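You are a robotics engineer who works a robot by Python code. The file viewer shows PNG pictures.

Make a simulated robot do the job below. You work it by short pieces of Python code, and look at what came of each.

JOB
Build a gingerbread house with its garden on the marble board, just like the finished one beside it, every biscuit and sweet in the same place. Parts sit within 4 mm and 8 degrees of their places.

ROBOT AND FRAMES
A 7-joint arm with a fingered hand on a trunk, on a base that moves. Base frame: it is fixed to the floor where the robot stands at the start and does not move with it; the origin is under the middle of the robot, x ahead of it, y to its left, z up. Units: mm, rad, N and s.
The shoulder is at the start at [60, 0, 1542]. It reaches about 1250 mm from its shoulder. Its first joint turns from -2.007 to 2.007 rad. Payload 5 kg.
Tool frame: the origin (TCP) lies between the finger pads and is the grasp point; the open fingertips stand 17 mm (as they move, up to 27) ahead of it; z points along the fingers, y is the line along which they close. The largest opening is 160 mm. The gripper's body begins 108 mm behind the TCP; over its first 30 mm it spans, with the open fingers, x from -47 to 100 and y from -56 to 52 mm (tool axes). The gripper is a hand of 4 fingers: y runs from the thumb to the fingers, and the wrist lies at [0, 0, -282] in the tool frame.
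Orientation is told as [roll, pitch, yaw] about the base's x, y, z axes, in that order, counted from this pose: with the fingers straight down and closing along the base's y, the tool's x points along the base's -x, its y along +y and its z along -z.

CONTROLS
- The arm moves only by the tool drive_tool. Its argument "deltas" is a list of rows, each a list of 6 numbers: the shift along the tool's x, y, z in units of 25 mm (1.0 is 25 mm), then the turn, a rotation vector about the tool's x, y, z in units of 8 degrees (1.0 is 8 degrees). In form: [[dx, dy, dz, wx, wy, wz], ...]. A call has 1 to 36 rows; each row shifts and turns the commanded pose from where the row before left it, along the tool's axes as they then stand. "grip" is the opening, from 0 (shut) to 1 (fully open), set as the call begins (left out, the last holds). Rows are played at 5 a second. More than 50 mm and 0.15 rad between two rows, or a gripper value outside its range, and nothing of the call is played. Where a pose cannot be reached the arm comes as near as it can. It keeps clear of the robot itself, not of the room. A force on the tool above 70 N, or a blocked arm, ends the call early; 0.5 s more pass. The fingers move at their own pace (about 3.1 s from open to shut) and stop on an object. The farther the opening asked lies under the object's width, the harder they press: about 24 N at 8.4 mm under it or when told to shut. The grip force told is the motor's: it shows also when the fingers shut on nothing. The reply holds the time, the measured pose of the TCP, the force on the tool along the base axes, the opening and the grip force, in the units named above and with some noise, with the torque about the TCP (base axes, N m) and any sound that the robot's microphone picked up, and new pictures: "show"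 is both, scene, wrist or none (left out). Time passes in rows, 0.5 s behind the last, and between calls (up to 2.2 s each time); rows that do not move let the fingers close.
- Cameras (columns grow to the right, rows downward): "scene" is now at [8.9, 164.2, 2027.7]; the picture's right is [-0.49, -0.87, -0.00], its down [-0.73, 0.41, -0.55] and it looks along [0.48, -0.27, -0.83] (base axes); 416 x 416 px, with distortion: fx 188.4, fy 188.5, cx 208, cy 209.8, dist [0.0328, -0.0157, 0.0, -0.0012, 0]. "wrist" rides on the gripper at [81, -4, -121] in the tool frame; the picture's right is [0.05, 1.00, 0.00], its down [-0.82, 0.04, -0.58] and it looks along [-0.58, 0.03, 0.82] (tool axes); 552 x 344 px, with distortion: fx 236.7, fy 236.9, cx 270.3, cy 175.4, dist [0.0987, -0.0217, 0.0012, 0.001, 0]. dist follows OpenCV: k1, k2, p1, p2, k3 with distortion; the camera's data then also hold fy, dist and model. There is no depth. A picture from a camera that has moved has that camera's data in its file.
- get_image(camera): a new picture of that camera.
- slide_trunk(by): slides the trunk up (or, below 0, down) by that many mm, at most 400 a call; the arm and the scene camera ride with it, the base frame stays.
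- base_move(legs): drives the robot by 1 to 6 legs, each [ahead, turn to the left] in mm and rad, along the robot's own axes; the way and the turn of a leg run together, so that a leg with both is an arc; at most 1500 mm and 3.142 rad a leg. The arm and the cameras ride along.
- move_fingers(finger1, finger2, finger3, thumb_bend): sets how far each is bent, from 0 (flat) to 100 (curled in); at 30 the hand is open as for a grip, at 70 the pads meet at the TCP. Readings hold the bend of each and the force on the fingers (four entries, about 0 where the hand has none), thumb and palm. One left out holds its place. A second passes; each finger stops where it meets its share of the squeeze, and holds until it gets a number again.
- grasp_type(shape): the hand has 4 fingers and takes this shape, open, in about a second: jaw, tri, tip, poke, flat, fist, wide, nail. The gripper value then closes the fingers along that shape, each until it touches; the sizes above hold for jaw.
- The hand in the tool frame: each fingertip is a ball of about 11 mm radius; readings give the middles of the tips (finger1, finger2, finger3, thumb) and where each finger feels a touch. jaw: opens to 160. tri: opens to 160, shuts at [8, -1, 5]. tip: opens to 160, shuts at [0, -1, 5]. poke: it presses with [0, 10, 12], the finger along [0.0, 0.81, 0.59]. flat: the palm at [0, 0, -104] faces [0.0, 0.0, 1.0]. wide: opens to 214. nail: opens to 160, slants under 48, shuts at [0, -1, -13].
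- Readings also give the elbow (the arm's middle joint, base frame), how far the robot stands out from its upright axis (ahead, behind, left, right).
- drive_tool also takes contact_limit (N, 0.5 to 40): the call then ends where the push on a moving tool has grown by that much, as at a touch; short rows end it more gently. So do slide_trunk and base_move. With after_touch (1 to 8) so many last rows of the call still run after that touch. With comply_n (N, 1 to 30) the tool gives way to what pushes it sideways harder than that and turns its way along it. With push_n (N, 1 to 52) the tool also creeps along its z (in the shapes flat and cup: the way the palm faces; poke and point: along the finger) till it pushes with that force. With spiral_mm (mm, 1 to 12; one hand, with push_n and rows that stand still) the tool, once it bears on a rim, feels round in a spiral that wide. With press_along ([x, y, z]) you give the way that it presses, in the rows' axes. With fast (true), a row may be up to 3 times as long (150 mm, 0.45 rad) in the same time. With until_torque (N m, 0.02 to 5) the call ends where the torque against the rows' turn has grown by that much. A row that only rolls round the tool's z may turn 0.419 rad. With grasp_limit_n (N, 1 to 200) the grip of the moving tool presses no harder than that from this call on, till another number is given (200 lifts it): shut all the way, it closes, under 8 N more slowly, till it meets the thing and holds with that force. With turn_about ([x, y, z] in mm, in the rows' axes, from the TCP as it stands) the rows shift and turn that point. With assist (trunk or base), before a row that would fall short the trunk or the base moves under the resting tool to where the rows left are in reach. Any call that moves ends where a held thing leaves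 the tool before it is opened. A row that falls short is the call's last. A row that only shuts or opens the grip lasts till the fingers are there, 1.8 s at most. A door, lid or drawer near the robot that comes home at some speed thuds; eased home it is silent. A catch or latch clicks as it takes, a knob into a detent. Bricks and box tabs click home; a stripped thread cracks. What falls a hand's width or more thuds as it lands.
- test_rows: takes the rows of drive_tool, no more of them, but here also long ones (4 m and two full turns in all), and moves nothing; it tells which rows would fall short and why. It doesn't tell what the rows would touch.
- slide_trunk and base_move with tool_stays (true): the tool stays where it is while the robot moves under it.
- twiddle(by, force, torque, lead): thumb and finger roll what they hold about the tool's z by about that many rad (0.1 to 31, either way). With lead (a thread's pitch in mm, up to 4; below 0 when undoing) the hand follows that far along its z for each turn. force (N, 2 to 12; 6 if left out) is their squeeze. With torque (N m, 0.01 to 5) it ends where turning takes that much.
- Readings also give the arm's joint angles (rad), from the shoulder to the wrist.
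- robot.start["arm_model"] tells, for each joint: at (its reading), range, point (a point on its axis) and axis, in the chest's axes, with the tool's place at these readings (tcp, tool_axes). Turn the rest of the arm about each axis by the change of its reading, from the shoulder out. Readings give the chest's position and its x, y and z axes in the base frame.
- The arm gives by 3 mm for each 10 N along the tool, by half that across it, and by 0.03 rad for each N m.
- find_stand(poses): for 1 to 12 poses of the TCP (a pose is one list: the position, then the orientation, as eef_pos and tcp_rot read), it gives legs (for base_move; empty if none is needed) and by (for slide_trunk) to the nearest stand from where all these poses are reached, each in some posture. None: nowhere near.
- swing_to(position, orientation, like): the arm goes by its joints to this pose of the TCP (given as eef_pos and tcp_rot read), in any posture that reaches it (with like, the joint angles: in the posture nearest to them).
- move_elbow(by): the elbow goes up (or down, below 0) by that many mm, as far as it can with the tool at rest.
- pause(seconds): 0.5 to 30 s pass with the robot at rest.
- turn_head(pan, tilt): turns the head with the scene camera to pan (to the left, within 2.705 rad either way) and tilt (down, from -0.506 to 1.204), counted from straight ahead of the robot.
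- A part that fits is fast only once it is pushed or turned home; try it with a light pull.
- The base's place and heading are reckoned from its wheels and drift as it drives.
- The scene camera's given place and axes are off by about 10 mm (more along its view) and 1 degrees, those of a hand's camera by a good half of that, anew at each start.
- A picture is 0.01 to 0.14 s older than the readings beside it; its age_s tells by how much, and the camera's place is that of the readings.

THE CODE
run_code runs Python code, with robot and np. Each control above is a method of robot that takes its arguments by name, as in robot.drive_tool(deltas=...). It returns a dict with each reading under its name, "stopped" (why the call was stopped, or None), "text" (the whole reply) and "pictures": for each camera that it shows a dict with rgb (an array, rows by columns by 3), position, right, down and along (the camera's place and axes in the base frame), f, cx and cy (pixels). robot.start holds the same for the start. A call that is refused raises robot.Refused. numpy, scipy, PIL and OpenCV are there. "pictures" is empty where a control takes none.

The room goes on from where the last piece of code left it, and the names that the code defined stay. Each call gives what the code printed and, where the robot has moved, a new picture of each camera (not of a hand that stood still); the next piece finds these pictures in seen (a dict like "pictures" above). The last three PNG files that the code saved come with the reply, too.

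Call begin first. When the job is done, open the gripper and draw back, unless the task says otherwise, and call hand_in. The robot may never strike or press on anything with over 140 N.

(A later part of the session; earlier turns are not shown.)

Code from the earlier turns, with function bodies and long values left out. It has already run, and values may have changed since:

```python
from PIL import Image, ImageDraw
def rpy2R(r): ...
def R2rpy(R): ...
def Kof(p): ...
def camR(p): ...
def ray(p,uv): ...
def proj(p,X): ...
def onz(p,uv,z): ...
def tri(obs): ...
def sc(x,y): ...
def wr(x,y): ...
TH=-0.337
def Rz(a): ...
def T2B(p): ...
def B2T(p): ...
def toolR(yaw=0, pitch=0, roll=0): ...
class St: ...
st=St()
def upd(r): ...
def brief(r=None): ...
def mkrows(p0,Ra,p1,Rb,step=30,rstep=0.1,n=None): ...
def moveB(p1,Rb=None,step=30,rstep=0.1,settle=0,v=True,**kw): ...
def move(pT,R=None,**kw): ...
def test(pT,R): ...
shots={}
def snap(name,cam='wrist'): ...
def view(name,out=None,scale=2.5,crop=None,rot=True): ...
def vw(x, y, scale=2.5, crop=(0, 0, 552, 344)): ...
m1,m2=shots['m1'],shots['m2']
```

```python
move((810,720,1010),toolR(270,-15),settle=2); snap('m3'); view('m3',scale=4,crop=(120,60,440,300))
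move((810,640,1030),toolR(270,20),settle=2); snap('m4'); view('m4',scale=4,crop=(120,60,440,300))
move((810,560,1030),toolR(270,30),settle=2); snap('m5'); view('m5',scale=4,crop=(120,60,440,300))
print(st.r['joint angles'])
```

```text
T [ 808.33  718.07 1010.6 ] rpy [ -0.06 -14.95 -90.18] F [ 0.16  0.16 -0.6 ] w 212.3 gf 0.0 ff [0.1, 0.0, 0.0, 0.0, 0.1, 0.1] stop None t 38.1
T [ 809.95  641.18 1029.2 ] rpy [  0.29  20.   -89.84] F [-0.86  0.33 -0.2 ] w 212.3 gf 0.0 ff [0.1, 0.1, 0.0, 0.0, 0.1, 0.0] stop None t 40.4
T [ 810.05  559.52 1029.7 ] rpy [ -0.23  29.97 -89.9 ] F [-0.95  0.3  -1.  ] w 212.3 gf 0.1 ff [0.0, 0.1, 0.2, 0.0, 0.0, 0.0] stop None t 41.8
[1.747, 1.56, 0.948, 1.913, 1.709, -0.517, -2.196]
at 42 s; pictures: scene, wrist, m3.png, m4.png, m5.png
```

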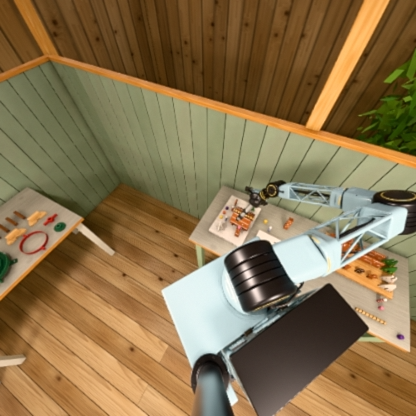

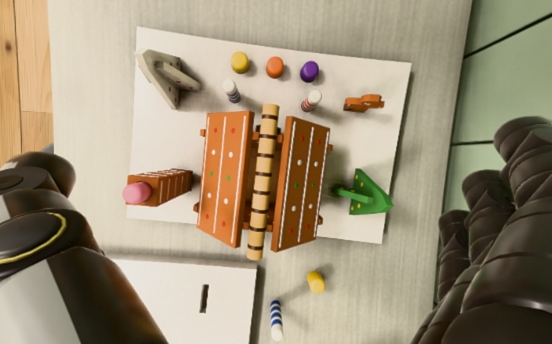

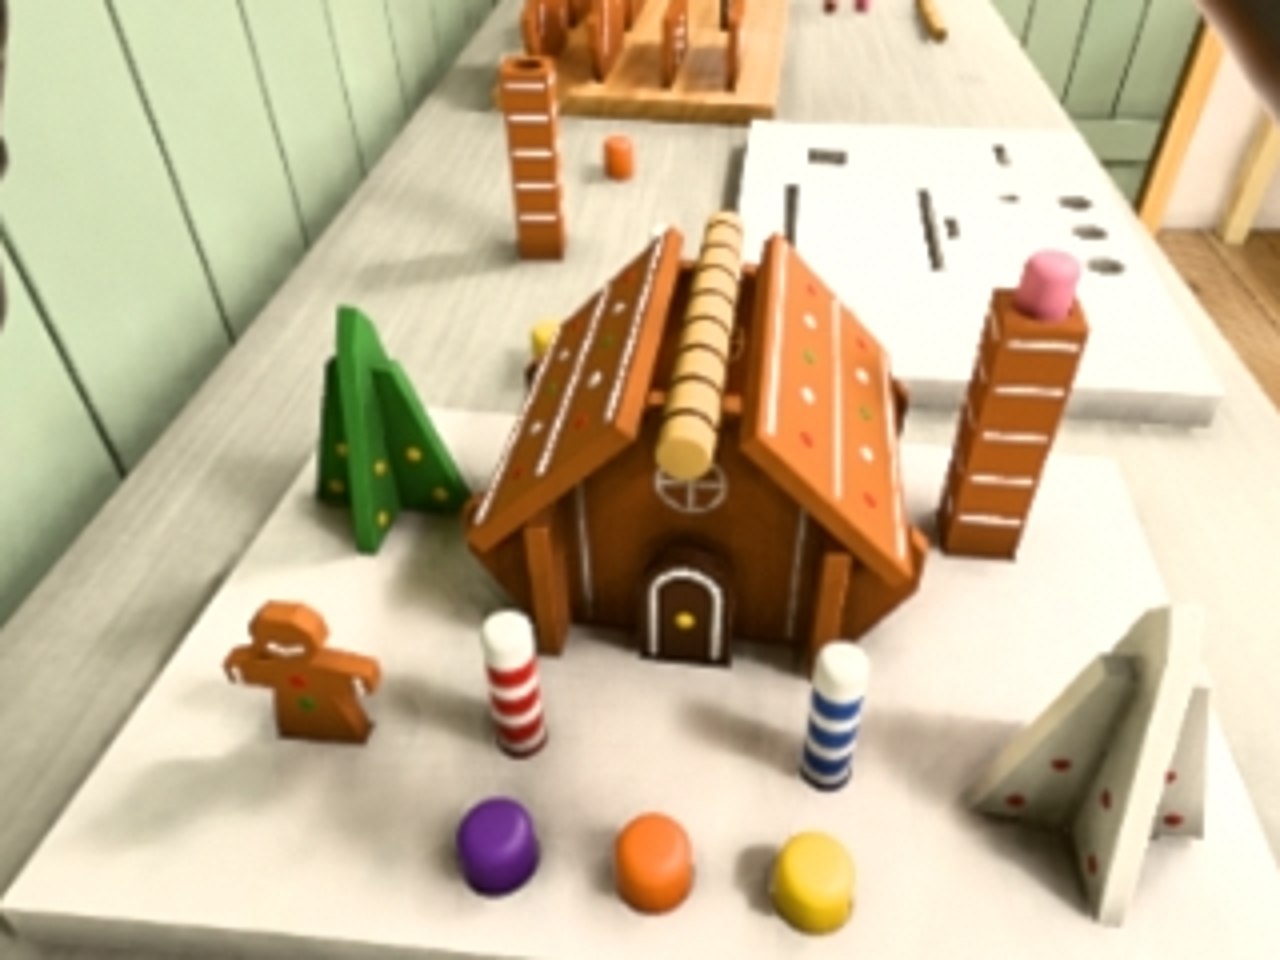

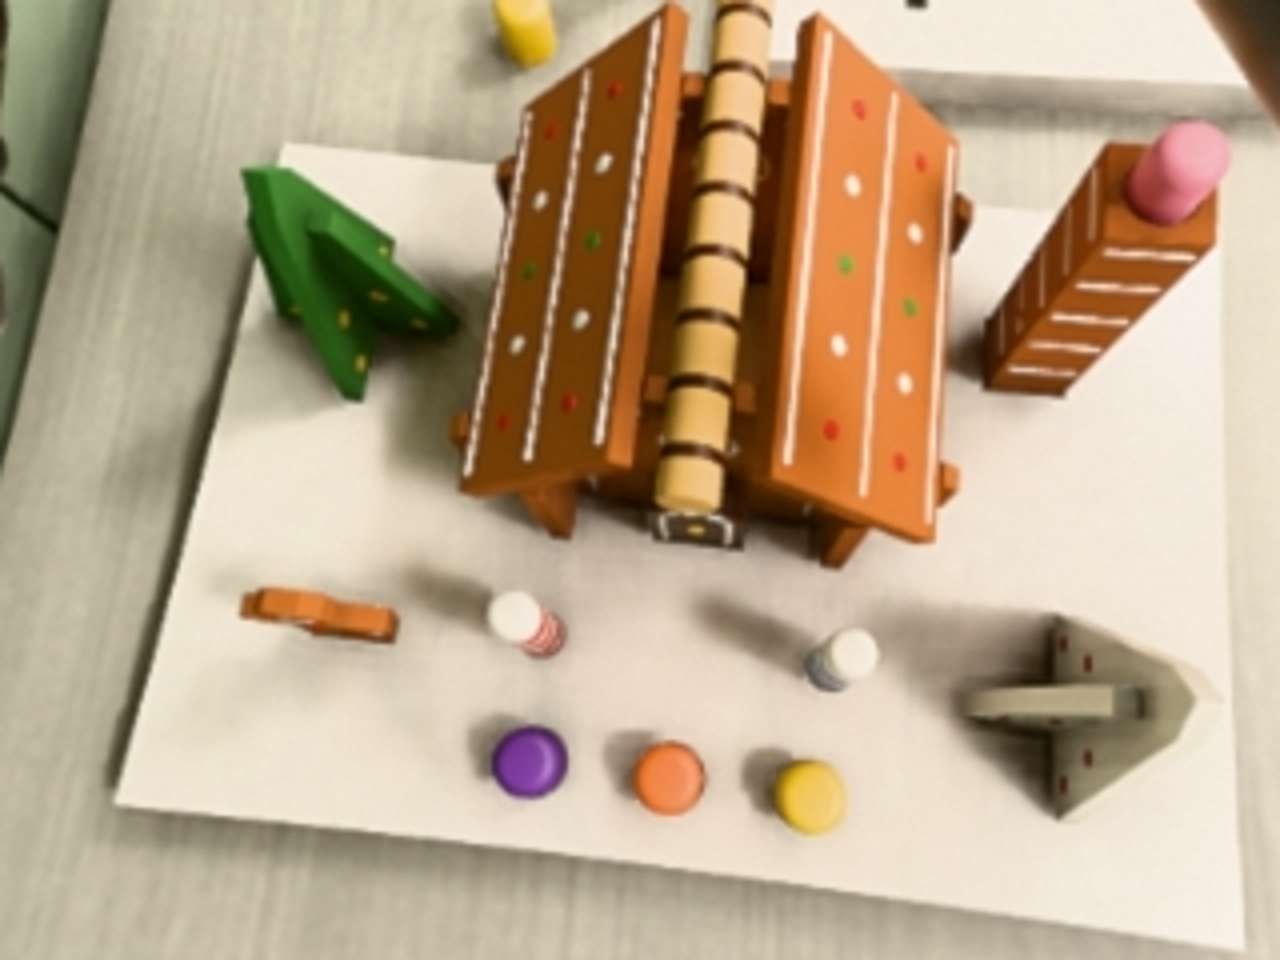

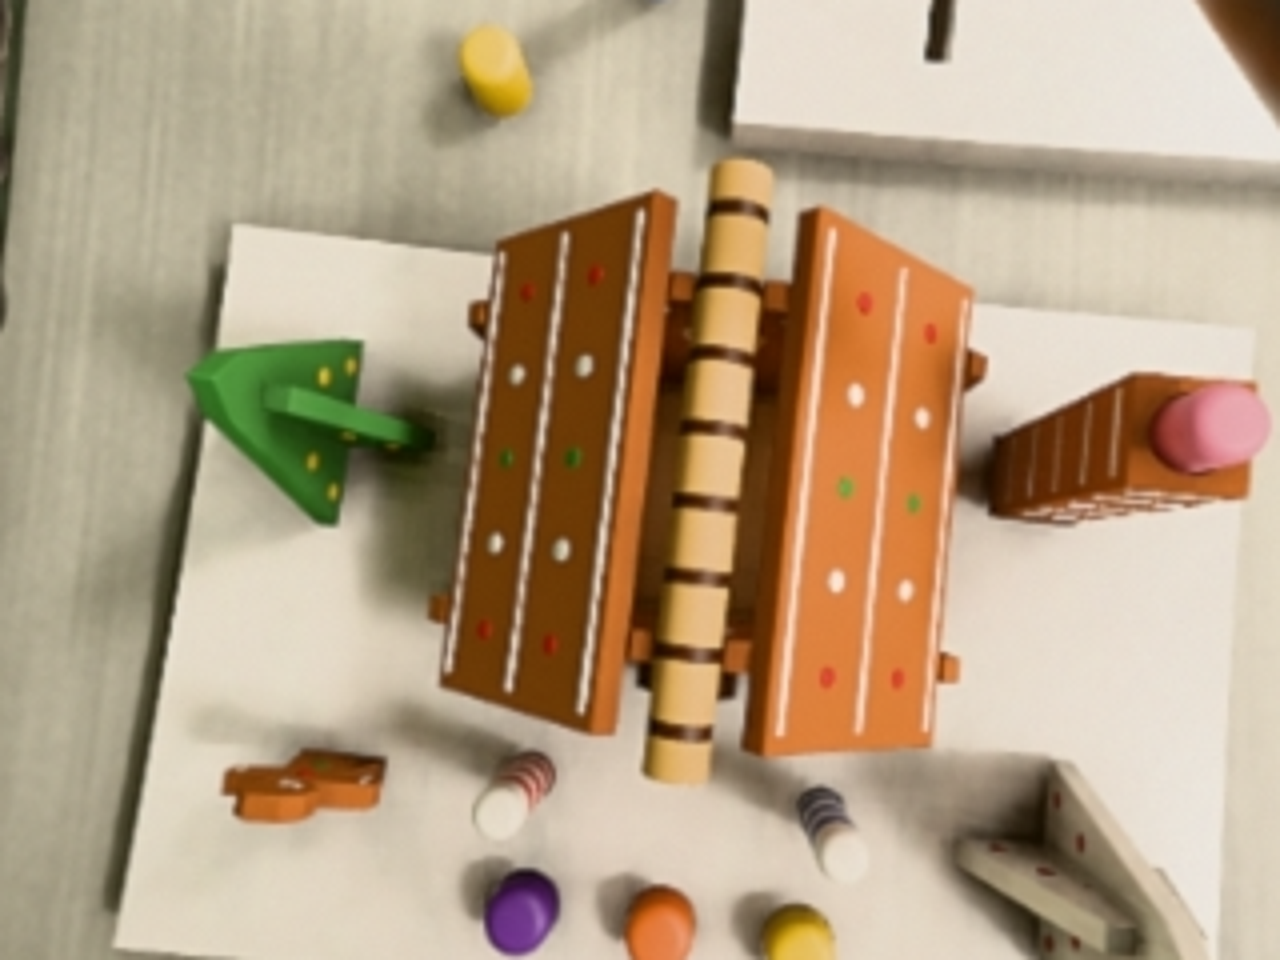

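```python
move((720,560,1100),toolR(180,0),v=False)
move((800,420,1100),toolR(90,0),v=False)
move((810,410,1010),toolR(90,-20),settle=2); snap('m6'); view('m6',scale=4,crop=(120,60,440,300))
move((650,560,1080),toolR(20,0),v=False)
print(test((620,570,1010),toolR(0,-20)))
move((620,570,1010),toolR(0,-20),settle=2); snap('m7'); view('m7',scale=4,crop=(120,60,440,300))
print(st.r['joint angles'])
```

```text
T [ 808.27  410.98 1008.4 ] rpy [ -0.11 -20.11  89.67] F [-0.39  0.82 -0.7 ] w 212.3 gf 0.1 ff [0.0, 0.0, 0.1, 0.0, 0.1, 0.0] stop None t 54.1
every row is in reach
fingertips at the last pose, as now bent (base frame): [[782.0, 455.0, 1010.0], [809.0, 445.0, 1020.0], [836.0, 436.0, 1030.0], [731.0, 222.0, 1025.0]]
T [ 621.34  571.6  1009.6 ] rpy [  0.11 -19.37   0.4 ] F [-0.53 -0.29  0.7 ] w 212.3 gf 0.1 ff [0.0, 0.0, 0.0, 0.1, 0.0, 0.0] stop None t 59.2
[-0.185, 1.279, -0.51, 2.429, 2.847, 0.731, 2.866]
at 59 s; pictures: scene, wrist, m6.png, m7.png
```

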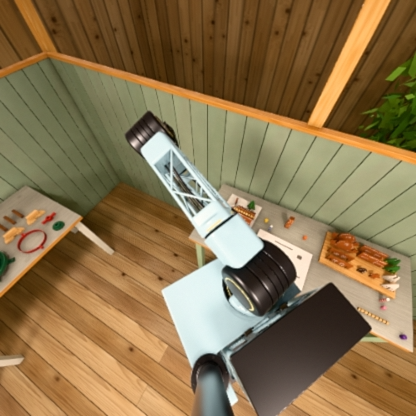

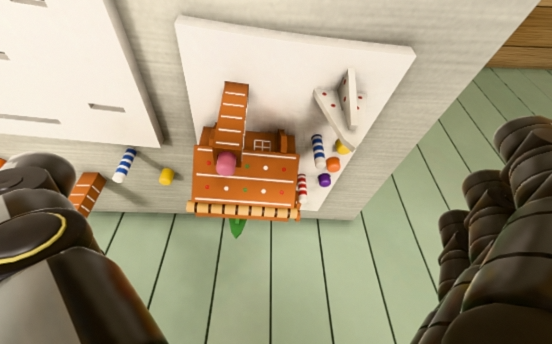

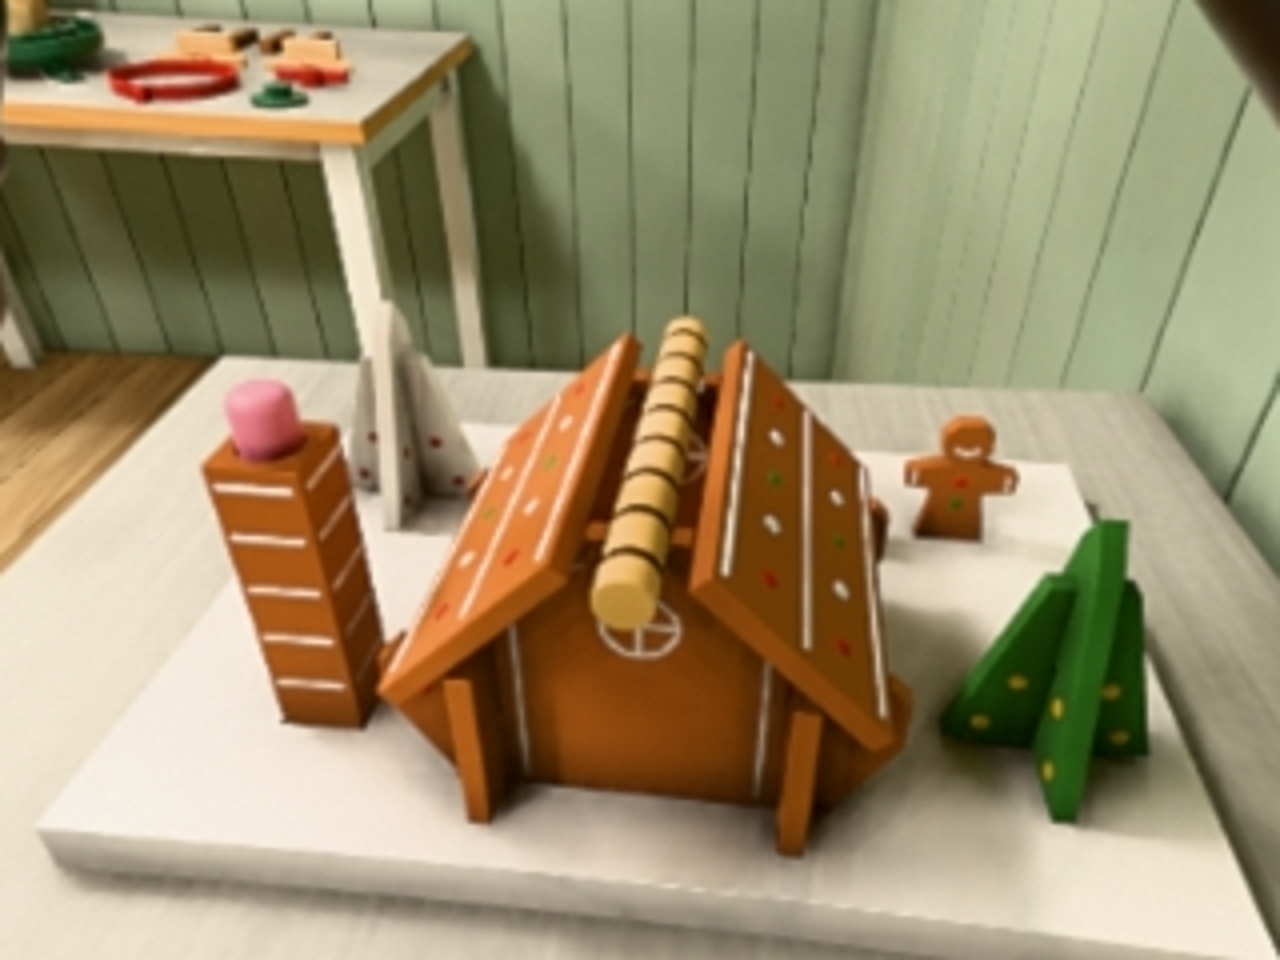

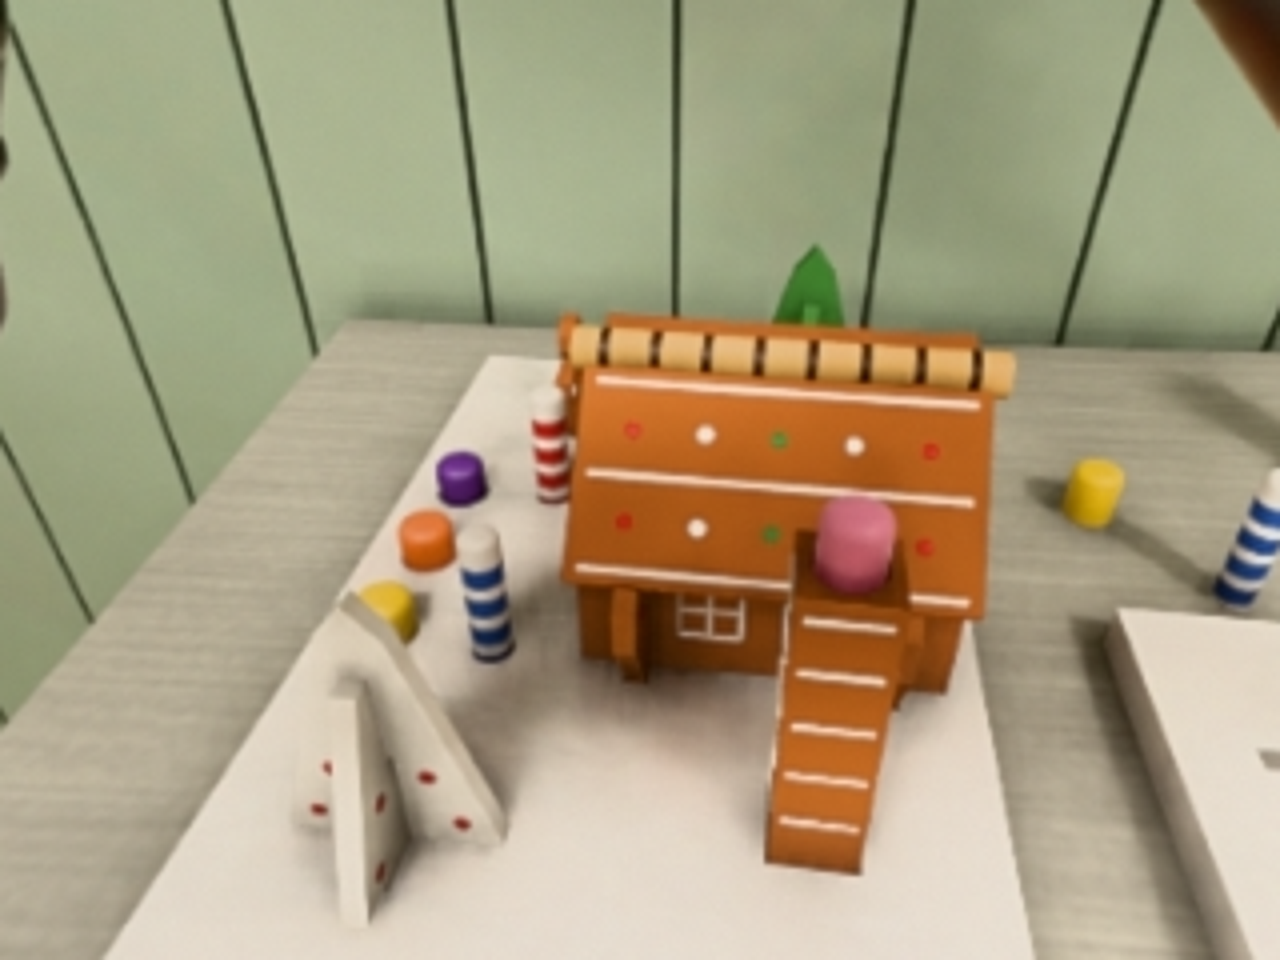

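```python
move((600,600,1200),toolR(60),settle=1)
r=upd(robot.base_move(legs=[[-410,0],[0,-1.0],[200,0]])); brief(); print(r['robot x, y, heading'], B2T(list(r['robot x, y, heading'][:2])+[0]),r['joint angles'],r['stands out'])
```

```text
T [ 600.14  599.78 1200.8 ] rpy [-0.34  0.06 59.82] F [1.   0.77 0.2 ] w 212.3 gf 0.2 ff [0.0, 0.0, 0.0, 0.0, 0.0, 0.0] stop None t 62.0
T [ 432.56 -186.99 1198.7 ] rpy [-0.46  0.    1.78] F [-1.31  0.71 -0.2 ] w 212.3 gf 0.1 ff [0.0, 0.0, 0.1, 0.0, 0.1, 0.0] stop stopped in leg 3: the robot was blocked (the scanner: something stands in the base's way); the commanded pose is now the measured one t 69.5
[18.9, -11.1, -0.355] [21.51 -4.23  0.  ] [-0.14, 0.703, -0.649, 2.459, 1.367, 0.405, 2.927] [511.0, 310.0, 350.0, 350.0]
at 70 s; pictures: scene, wrist
```

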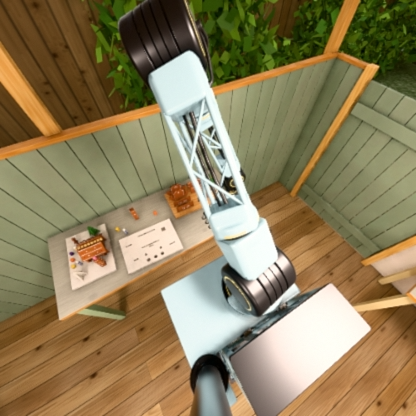

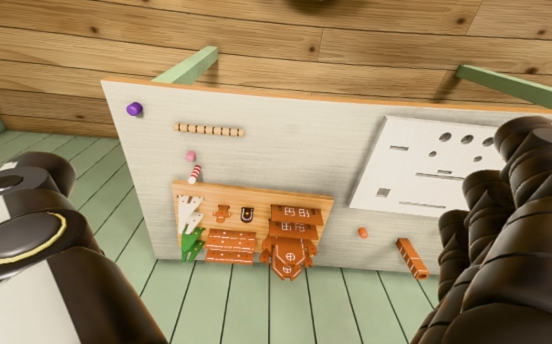

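```python
p=snap('f0')
for uv in [(212,50),(462,70),(101,79),(551,108)]: print(B2T(onz(p,uv,0)),B2T(onz(p,uv,815)))
move((500,0,1200),toolR(10,45),settle=1); snap('f1'); view('f1')
print(st.r['text'])
```

```text
[ 559.04 -471.01    0.  ] [ 430.4  -299.62  815.  ]
[563.25 761.62   0.  ] [432.01 171.26 815.  ]
[  752.29 -1040.27    -0.  ] [ 504.22 -517.09  815.  ]
[ 719.6  1300.63    0.  ] [491.73 377.17 815.  ]
T [ 439.98 -161.29 1200.1 ] rpy [-0.8   6.07  2.81] F [-0.51  0.25 -0.8 ] w 212.3 gf 0.0 ff [0.0, 0.0, 0.0, 0.1, 0.0, 0.0] stop None t 71.7
clock: 71.7
eef_pos: [361.9, -297.7, 1200.1]
tcp_rot: [-0.014, 0.106, -0.288]
force: [-0.4, 0.4, -0.8]
wrist_torque: [0.05, -0.02, 0.01]
grip_width: 212.3
gripper_force: 0.0
shape: wide
bend: [9.0, 9.0, 9.0, 0.0]
finger forces: [0.0, 0.0, 0.0, 0.1, 0.0, 0.0]
fingertips: [[30.0, 117.4, -11.0], [0.3, 117.0, -10.6], [-30.3, 117.4, -11.1], [-0.1, -120.0, -15.5]]
joint angles: [-0.717, 1.363, -1.29, 2.405, 1.527, 1.201, 3.009]
elbow: [545.4, 102.8, 1633.8]
out of reach, approached as far as the arm can: row 2 (row 2: joint 7 at its end (1 is at the shoulder); short by 23.0 mm and 0.087 rad)
joints allow a turn about the tool's z of: [0.0, -6.283]
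trunk travel left (down, up): [-897.0, 93.0]
robot x, y, heading: [19.0, -11.1, -0.355]
stands out: [544.0, 310.0, 380.0, 350.0]
chest position: [15.2, -7.0, 1544.7]
chest axes: [[0.9364, -0.3509, 0.0001], [0.3509, 0.9364, 0.0001], [-0.0001, 0.0, 1.0]]
head pan, tilt: [-0.51, 0.986]
stops so far: 2
at 72 s; pictures: scene, wrist, f1.png
```

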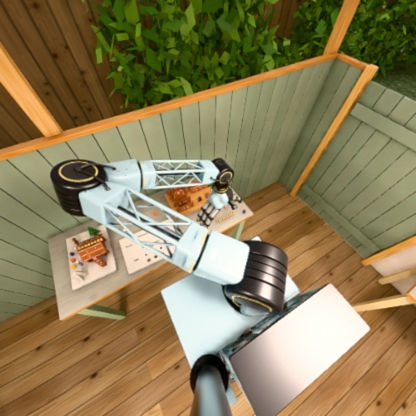

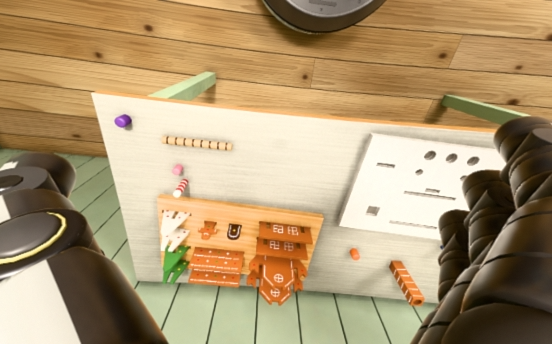

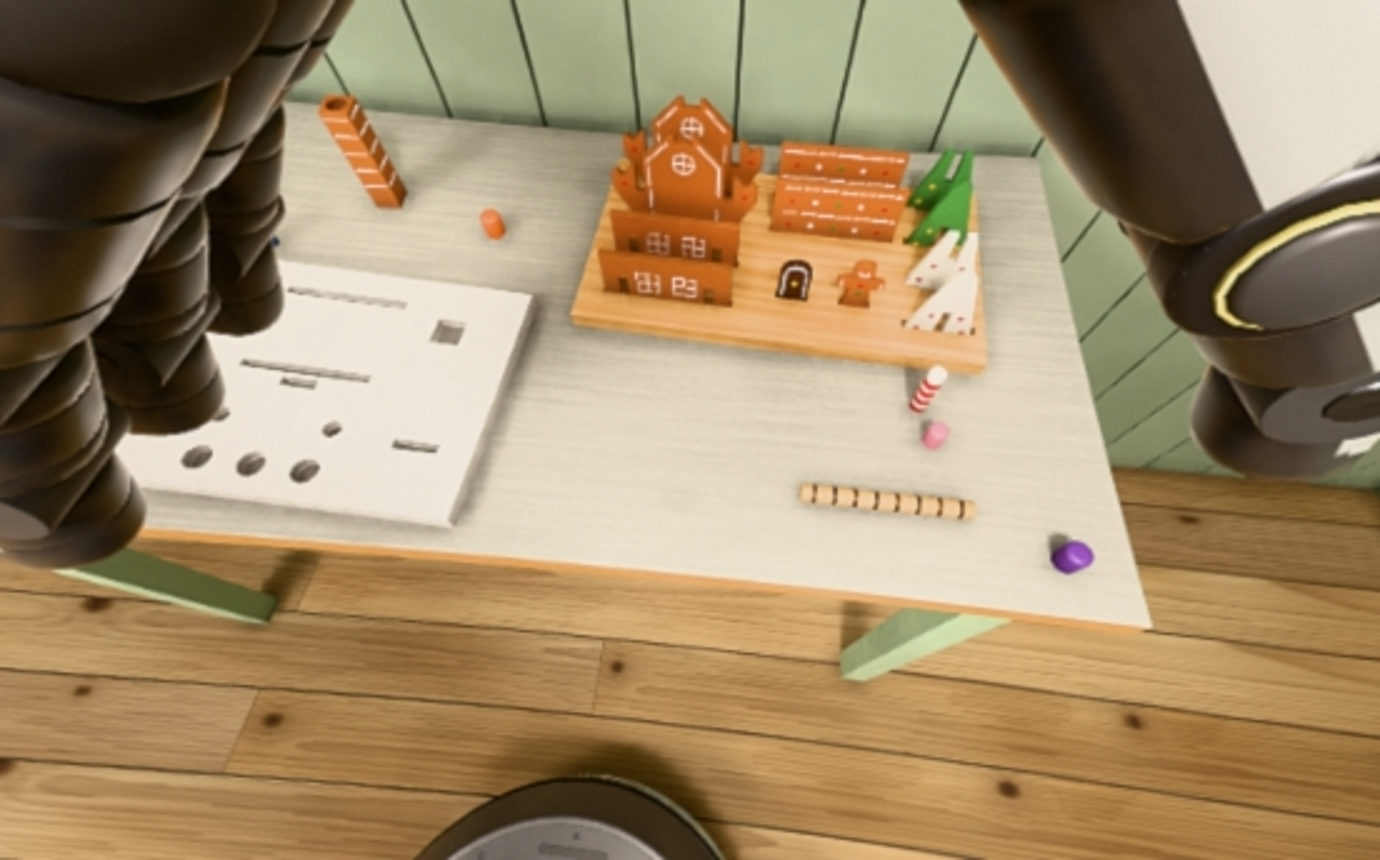

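```python
r=upd(robot.swing_to(position=list(T2B((560,0,1200))),orientation=list(R2rpy(toolR(90))),like=[0.3,0.8,0.4,2.1,2.0,-0.4,1.0])); brief(); print(r['joint angles'],r['elbow'])
r=upd(robot.base_move(legs=[[100,0]])); brief(); print(r['robot x, y, heading'], B2T(list(r['robot x, y, heading'][:2])+[0]),r['joint angles'],r['stands out'])
```

```text
T [ 560.88    1.12 1200.5 ] rpy [-0.17  0.   90.18] F [-0.63 -0.01  0.1 ] w 212.3 gf 0.1 ff [0.0, 0.0, 0.0, 0.0, 0.0, 0.0] stop None t 78.6
[0.429, 0.721, 0.527, 2.267, 2.131, -0.401, 0.93] [339.2, -266.2, 1896.3]
T [ 559.78    0.31 1199.6 ] rpy [-0.17 -0.11 90.07] F [ 0.93 -0.52 -0.9 ] w 212.3 gf 0.0 ff [0.0, 0.0, 0.0, 0.0, 0.1, 0.0] stop stopped in leg 1: the robot was blocked (the scanner: something stands in the base's way); the commanded pose is now the measured one t 80.5
[19.0, -11.1, -0.355] [21.6  -4.19  0.  ] [0.429, 0.721, 0.527, 2.267, 2.131, -0.401, 0.93] [679.0, 310.0, 350.0, 350.0]
at 81 s; pictures: scene, wrist
```

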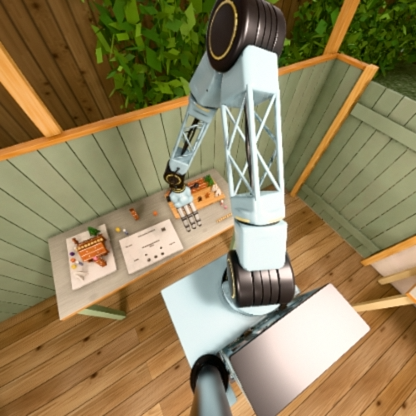

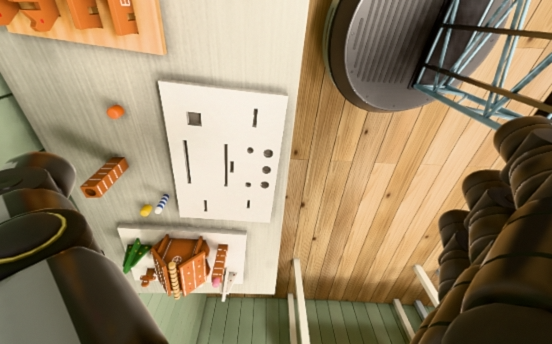

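```python
p=snap('f2'); view('f2',rot=False)
for uv,z in [((328,45),100),((328,45),200),((300,50),815),((296,150),815)]: print(B2T(onz(p,uv,z)))
p=shots['f1']
for n,uv,z in [('gable back',(690,100),930),('gable front',(682,140),930),('green back',(960,152),905),('rackFL',(572,315),833),('rackFR',(987,365),833),('tabBR',(1036,157),815),('tabFR',(1151,627),815),('chim',(390,205),815),('purple',(1065,550),815)]:
    print(n,B2T(onz(p,vw(*uv),z)))
```

```text
[304.55  59.53 100.  ]
[325.78  48.   200.  ]
[506.4  -12.98 815.  ]
[488.04 197.21 815.  ]
gable back [975.66 -97.15 930.  ]
gable front [912.59 -95.88 930.  ]
green back [ 953.96 -384.27  905.  ]
rackFL [757.14   4.44 833.  ]
rackFR [ 737.4  -418.14  833.  ]
tabBR [1074.3 -521.6  815. ]
tabFR [ 505.17 -518.76  815.  ]
chim [906.15 252.32 815.  ]
purple [ 561.31 -466.39  815.  ]
at 81 s; pictures: f2.png
```

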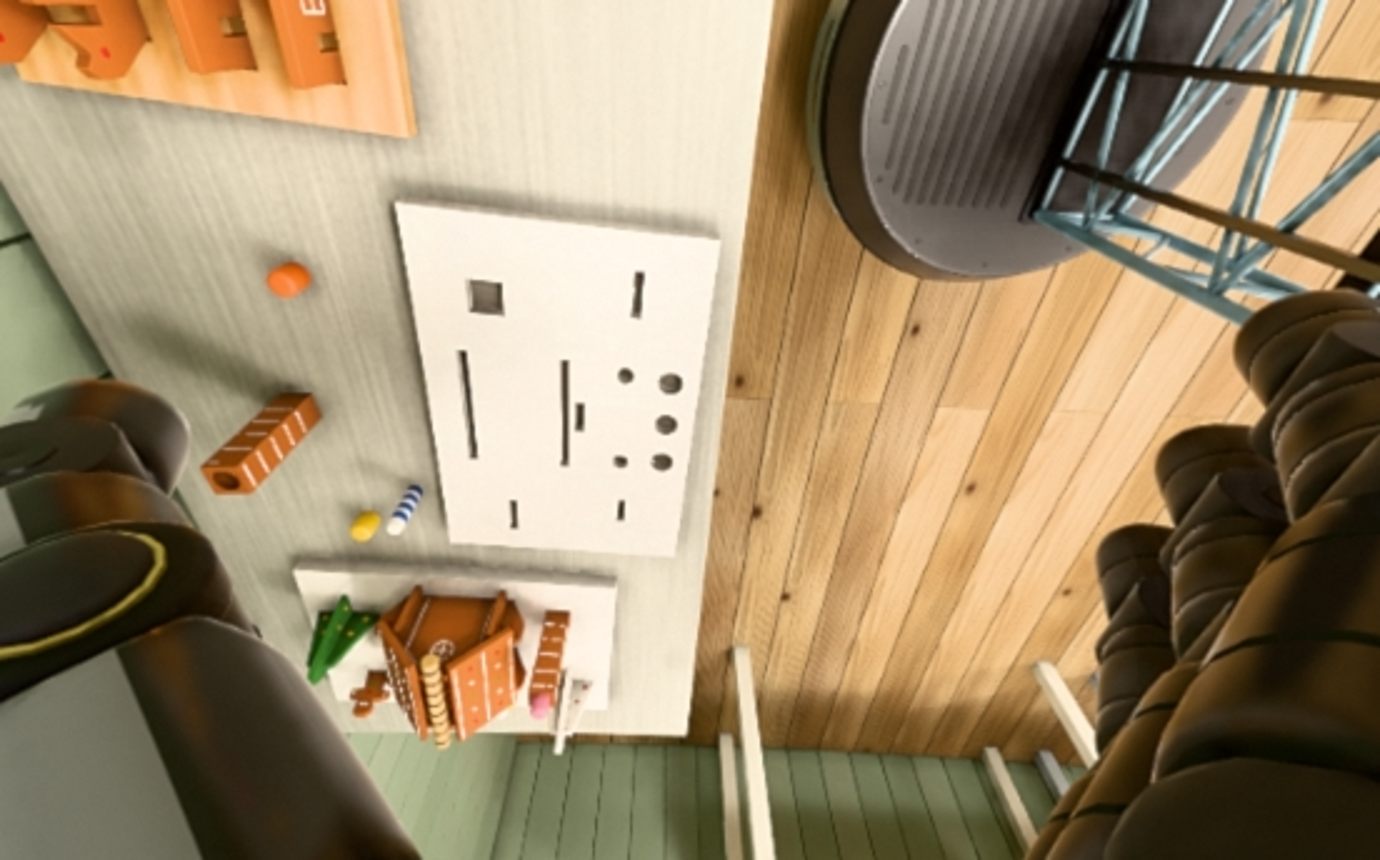

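```python
def bm(legs,**kw):
    r=upd(robot.base_move(legs=legs,**kw)); h=r['robot x, y, heading']
    print(legs,'->',B2T(list(h[:2])+[0]),round(h[2]-TH,3),r['stopped'],r['stands out']); return r
r=bm([[40,0]],contact_limit=10)
```

```text
[[40, 0]] -> [21.6  -4.19  0.  ] -0.018 stopped in leg 1: the robot was blocked (the scanner: something stands in the base's way); the commanded pose is now the measured one [679.0, 310.0, 350.0, 350.0]
at 82 s; pictures: scene, wrist
```

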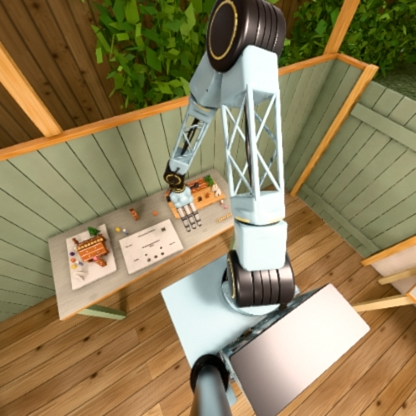

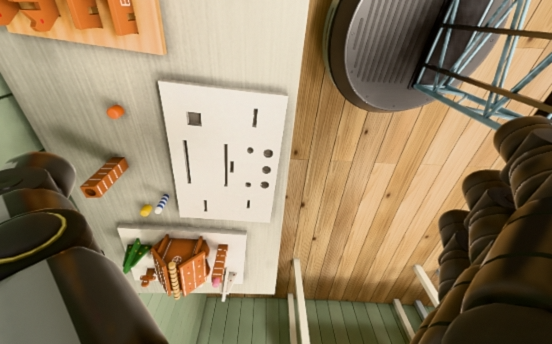

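```python
r=bm([[0,-0.55],[120,0]],contact_limit=10); brief()
```

```text
[[0, -0.55], [120, 0]] -> [15.43 -2.01  0.  ] -0.032 stopped in leg 1: the robot was blocked (the scanner: something stands in the base's way); the commanded pose is now the measured one [679.0, 310.0, 350.0, 350.0]
T [ 559.45   -6.9  1198.7 ] rpy [-0.23 -0.06 89.21] F [ 0.59 -1.07 -0.4 ] w 212.3 gf 0.1 ff [0.0, 0.1, 0.0, 0.1, 0.0, 0.1] stop stopped in leg 1: the robot was blocked (the scanner: something stands in the base's way); the commanded pose is now the measured one t 84.4
at 84 s; pictures: scene, wrist
```

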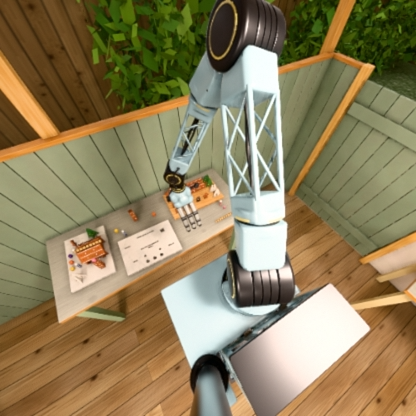

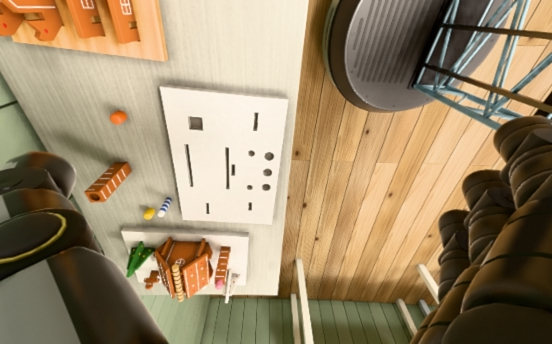

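```python
print(st.r['text'])
for pT,R in [((954,-384,890),toolR(90)),((954,-384,890),toolR(90,15)),((954,-384,890),toolR(90,-15)),((965,-250,890),toolR(90)),((975,-97,920),toolR(90)),((975,-97,1050),toolR(90)),((920,390,830),toolR(90)),((561,-466,830),toolR(90))]:
    print(pT, robot.find_stand(poses=[list(T2B(pT))+list(R2rpy(R))])['text'].replace('\n',' '))
```

```text
clock: 84.4
eef_pos: [525.7, -191.5, 1198.7]
tcp_rot: [-0.004, -0.001, 1.22]
force: [0.2, -1.2, -0.4]
wrist_torque: [0.01, 0.0, -0.01]
grip_width: 212.3
gripper_force: 0.1
shape: wide
bend: [9.0, 9.0, 9.0, 0.0]
finger forces: [0.0, 0.1, 0.0, 0.1, 0.0, 0.1]
fingertips: [[30.0, 117.4, -11.0], [0.3, 117.0, -10.6], [-30.3, 117.4, -11.1], [-0.1, -120.0, -15.5]]
joint angles: [0.429, 0.721, 0.527, 2.267, 2.131, -0.401, 0.93]
elbow: [336.2, -268.5, 1895.7]
trunk travel left (down, up): [-901.0, 89.0]
robot x, y, heading: [13.9, -7.0, -0.369]
stands out: [679.0, 310.0, 350.0, 350.0]
chest position: [15.4, -7.0, 1545.1]
chest axes: [[0.9315, -0.3637, -0.0001], [0.3637, 0.9315, 0.0], [0.0001, 0.0, 1.0]]
head pan, tilt: [-0.51, 0.986]
stops so far: 5
stopped in leg 1: the robot was blocked (the scanner: something stands in the base's way); the commanded pose is now the measured one
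(954, -384, 890) legs: [[0.0, -0.321], [237.2, 0.0], [0.0, 0.321]] by: -100.0
(954, -384, 890) legs: [[225.0, 0.0]] by: -100.0
(954, -384, 890) legs: [[0.0, -0.464], [335.4, 0.0], [0.0, 0.464]] by: 0.0
(965, -250, 890) legs: [[0.0, -0.588], [270.4, 0.0], [0.0, 0.588]] by: 0.0
(975, -97, 920) legs: [[225.0, 0.0]] by: 0.0
(975, -97, 1050) legs: [[150.0, 0.0]] by: -100.0
(920, 390, 830) legs: [[0.0, 0.321], [237.2, 0.0], [0.0, -0.321]] by: -100.0
(561, -466, 830) legs: [] by: -100.0
at 84 s; pictures: scene, wrist
```

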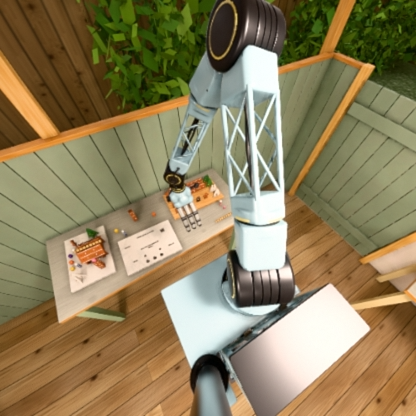

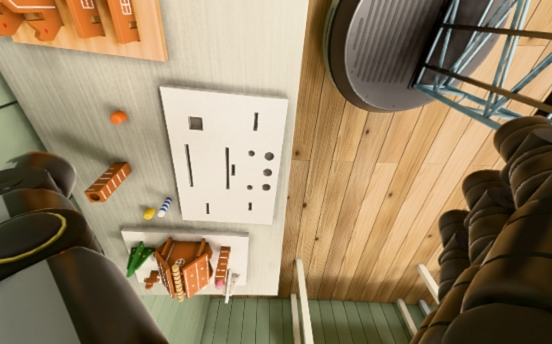

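```python
r=bm([[-120,0]])
if not r['stopped']: r=bm([[0,0.45]])
print(B2T(r['chest position']))
```

```text
[[-120, 0]] -> [-103.6     3.86    0.  ] -0.037 None [678.0, 310.0, 350.0, 350.0]
[[0, 0.45]] -> [-100.46    3.05    0.  ] 0.42 None [679.0, 310.0, 350.0, 350.0]
[-103.3     2.38 1546.1 ]
at 88 s; pictures: scene, wrist
```

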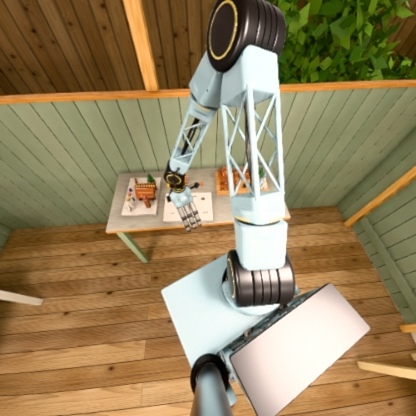

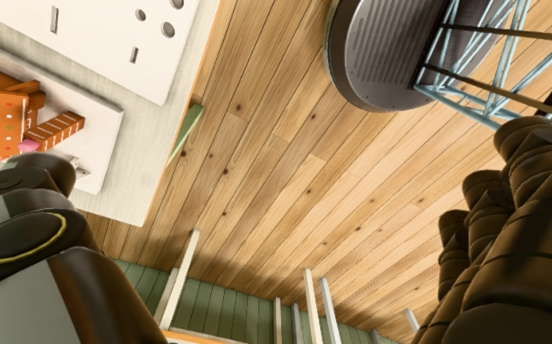

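```python
r=bm([[0,-0.72]])
if not r['stopped']: r=bm([[280,0]])
print(B2T(r['chest position']))
```

```text
[[0, -0.72]] -> [-103.19    1.46    0.  ] -0.295 None [679.0, 310.0, 350.0, 350.0]
[[280, 0]] -> [-38.4  -20.13   0.  ] -0.292 stopped in leg 1: the robot was blocked (the scanner: something stands in the base's way); the commanded pose is now the measured one [679.0, 310.0, 350.0, 350.0]
[ -35.7   -19.08 1546.2 ]
at 95 s; pictures: scene, wrist
```

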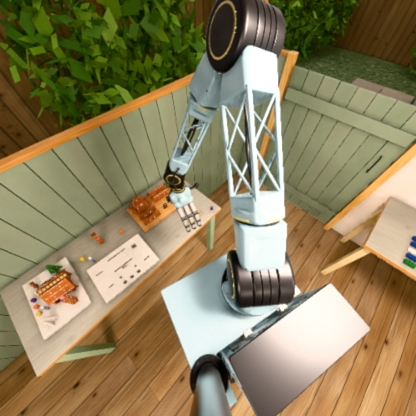

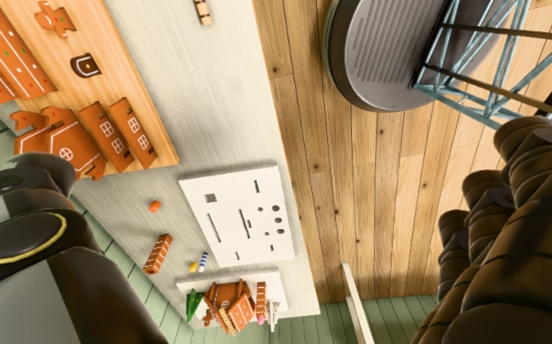

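```python
r=upd(robot.turn_head(pan=0.0,tilt=-0.3))
Image.fromarray(r['pictures']['scene']['rgb']).resize((832,832),Image.BICUBIC).save('a.png')
r=upd(robot.turn_head(pan=1.3,tilt=-0.1))
Image.fromarray(r['pictures']['scene']['rgb']).resize((832,832),Image.BICUBIC).save('b.png')
```

```text
at 98 s; hardest press of base, trunk or arm so far: 62 N; pictures: scene, wrist, a.png, b.png
```

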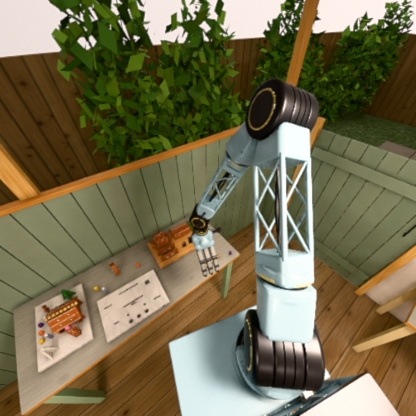

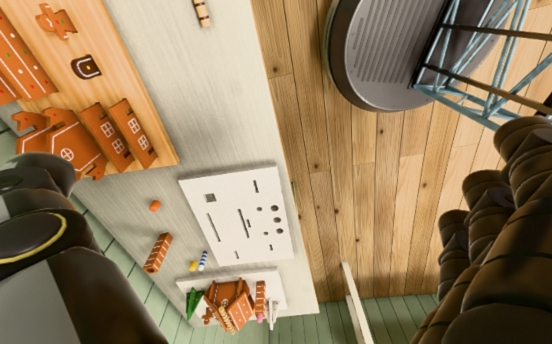

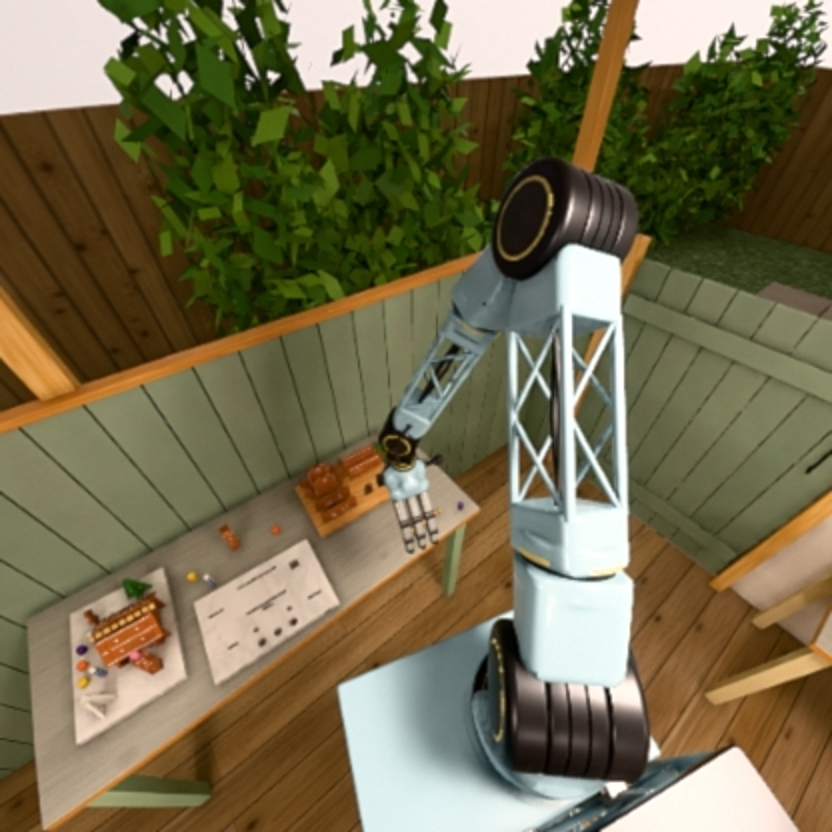

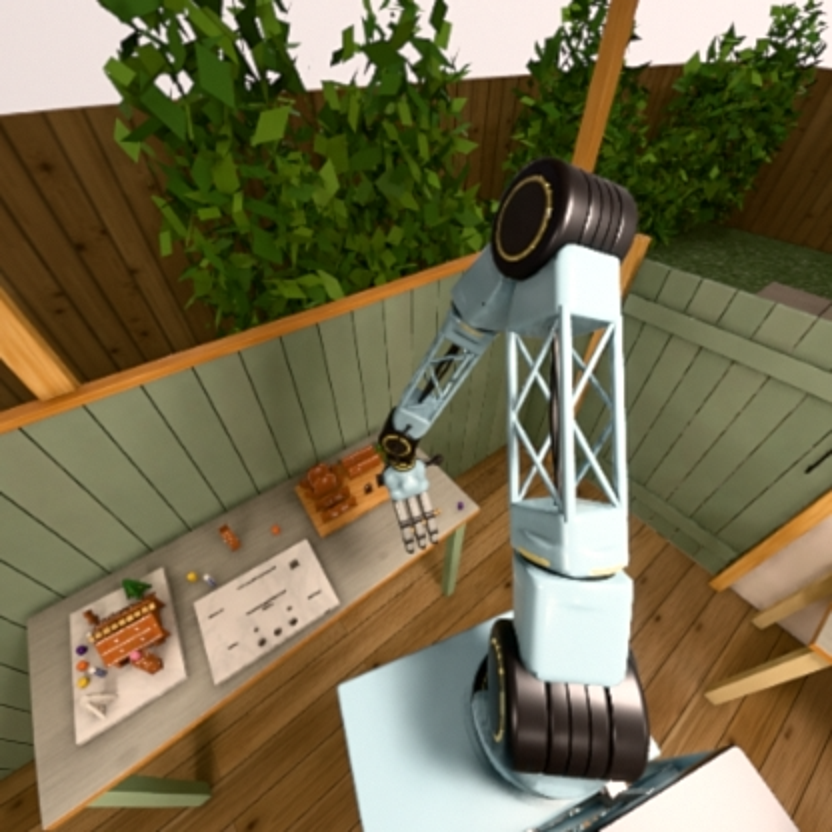

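```python
print(st.r['text'])
r=upd(robot.turn_head(pan=-0.51,tilt=0.986)); print(r['text'])
```

```text
clock: 98.3
eef_pos: [399.6, -316.8, 1201.5]
tcp_rot: [-0.006, -0.007, 0.96]
force: [0.1, -0.6, 0.8]
wrist_torque: [-0.03, 0.01, 0.02]
grip_width: 212.3
gripper_force: 0.0
shape: wide
bend: [9.0, 9.0, 9.0, 0.0]
finger forces: [0.0, 0.0, 0.1, 0.0, 0.1, 0.1]
fingertips: [[30.0, 117.4, -11.0], [0.3, 117.0, -10.6], [-30.3, 117.4, -11.1], [-0.1, -120.0, -15.5]]
joint angles: [0.429, 0.723, 0.527, 2.265, 2.129, -0.4, 0.93]
elbow: [201.2, -343.1, 1899.5]
the head leant on something, up to 61 N
trunk travel left (down, up): [-901.0, 89.0]
robot x, y, heading: [-42.9, -6.3, -0.629]
stands out: [676.0, 310.0, 350.0, 350.0]
chest position: [-47.6, -9.2, 1545.7]
chest axes: [[0.8061, -0.5918, 0.0031], [0.5918, 0.8061, 0.0051], [-0.0055, -0.0023, 1.0]]
head pan, tilt: [-0.349, 0.777]
hardest press of base, trunk or arm so far: 62 N
stops so far: 6
clock: 100.5
eef_pos: [405.3, -315.3, 1199.4]
tcp_rot: [-0.005, -0.001, 0.962]
force: [1.1, -0.2, 0.4]
wrist_torque: [0.02, 0.0, 0.03]
grip_width: 212.3
gripper_force: 0.0
shape: wide
bend: [9.0, 9.0, 9.0, 0.0]
finger forces: [0.1, 0.1, 0.1, 0.1, 0.1, 0.0]
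fingertips: [[30.0, 117.4, -11.0], [0.3, 117.0, -10.6], [-30.3, 117.4, -11.1], [-0.1, -120.0, -15.5]]
joint angles: [0.428, 0.724, 0.524, 2.265, 2.128, -0.4, 0.934]
elbow: [202.8, -342.5, 1897.1]
the head leant on something, up to 61 N
trunk travel left (down, up): [-901.0, 89.0]
robot x, y, heading: [-42.8, -6.4, -0.629]
stands out: [678.0, 310.0, 350.0, 350.0]
chest position: [-40.3, -5.7, 1546.4]
chest axes: [[0.8061, -0.5918, 0.0005], [0.5918, 0.8061, 0.0008], [-0.0009, -0.0003, 1.0]]
head pan, tilt: [-0.51, 0.984]
hardest press of base, trunk or arm so far: 62 N
stops so far: 6
at 101 s; hardest press of base, trunk or arm so far: 62 N; pictures: scene, wrist
```

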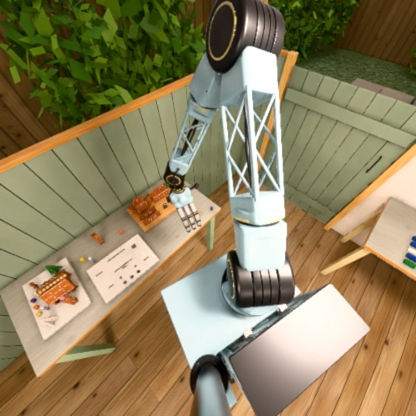

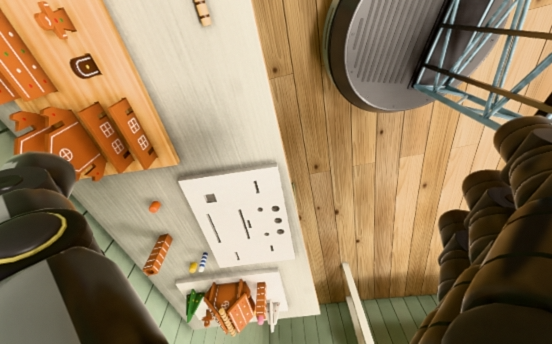

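```python
r=bm([[-80,0]])
r=upd(robot.slide_trunk(by=-250,tool_stays=True)); brief(); print(r['elbow'],r['chest position'],r['joint angles'])
r=upd(robot.turn_head(pan=-0.3,tilt=0.4)); print([l for l in r['text'].split('\n') if 'head' in l])
if 'leant' not in r['text']:
    r=upd(robot.turn_head(pan=0.3,tilt=-0.3)); print([l for l in r['text'].split('\n') if 'head' in l])
up1=r['pictures']['scene']
Image.fromarray(r['pictures']['scene']['rgb']).resize((832,832),Image.BICUBIC).save('a.png')
```

```text
[[-80, 0]] -> [-115.19    2.77    0.  ] -0.302 None [678.0, 310.0, 350.0, 350.0]
T [ 413.07 -140.73 1200.1 ] rpy [-0.17  0.   74.31] F [-0.44  0.06 -0.7 ] w 212.3 gf 0.0 ff [0.1, 0.0, 0.0, 0.0, 0.0, 0.1] stop None t 106.3
[-16.0, -178.3, 1759.4] [-103.5, 40.3, 1296.7] [0.937, 0.339, 1.11, 2.194, 2.73, -0.833, 0.412]
['robot x, y, heading: [-107.5, 40.5, -0.639]', 'head pan, tilt: [-0.3, 0.401]']
['robot x, y, heading: [-107.5, 40.5, -0.639]', 'head pan, tilt: [0.302, -0.298]']
at 109 s; hardest press of base, trunk or arm so far: 62 N; pictures: scene, wrist, a.png
```

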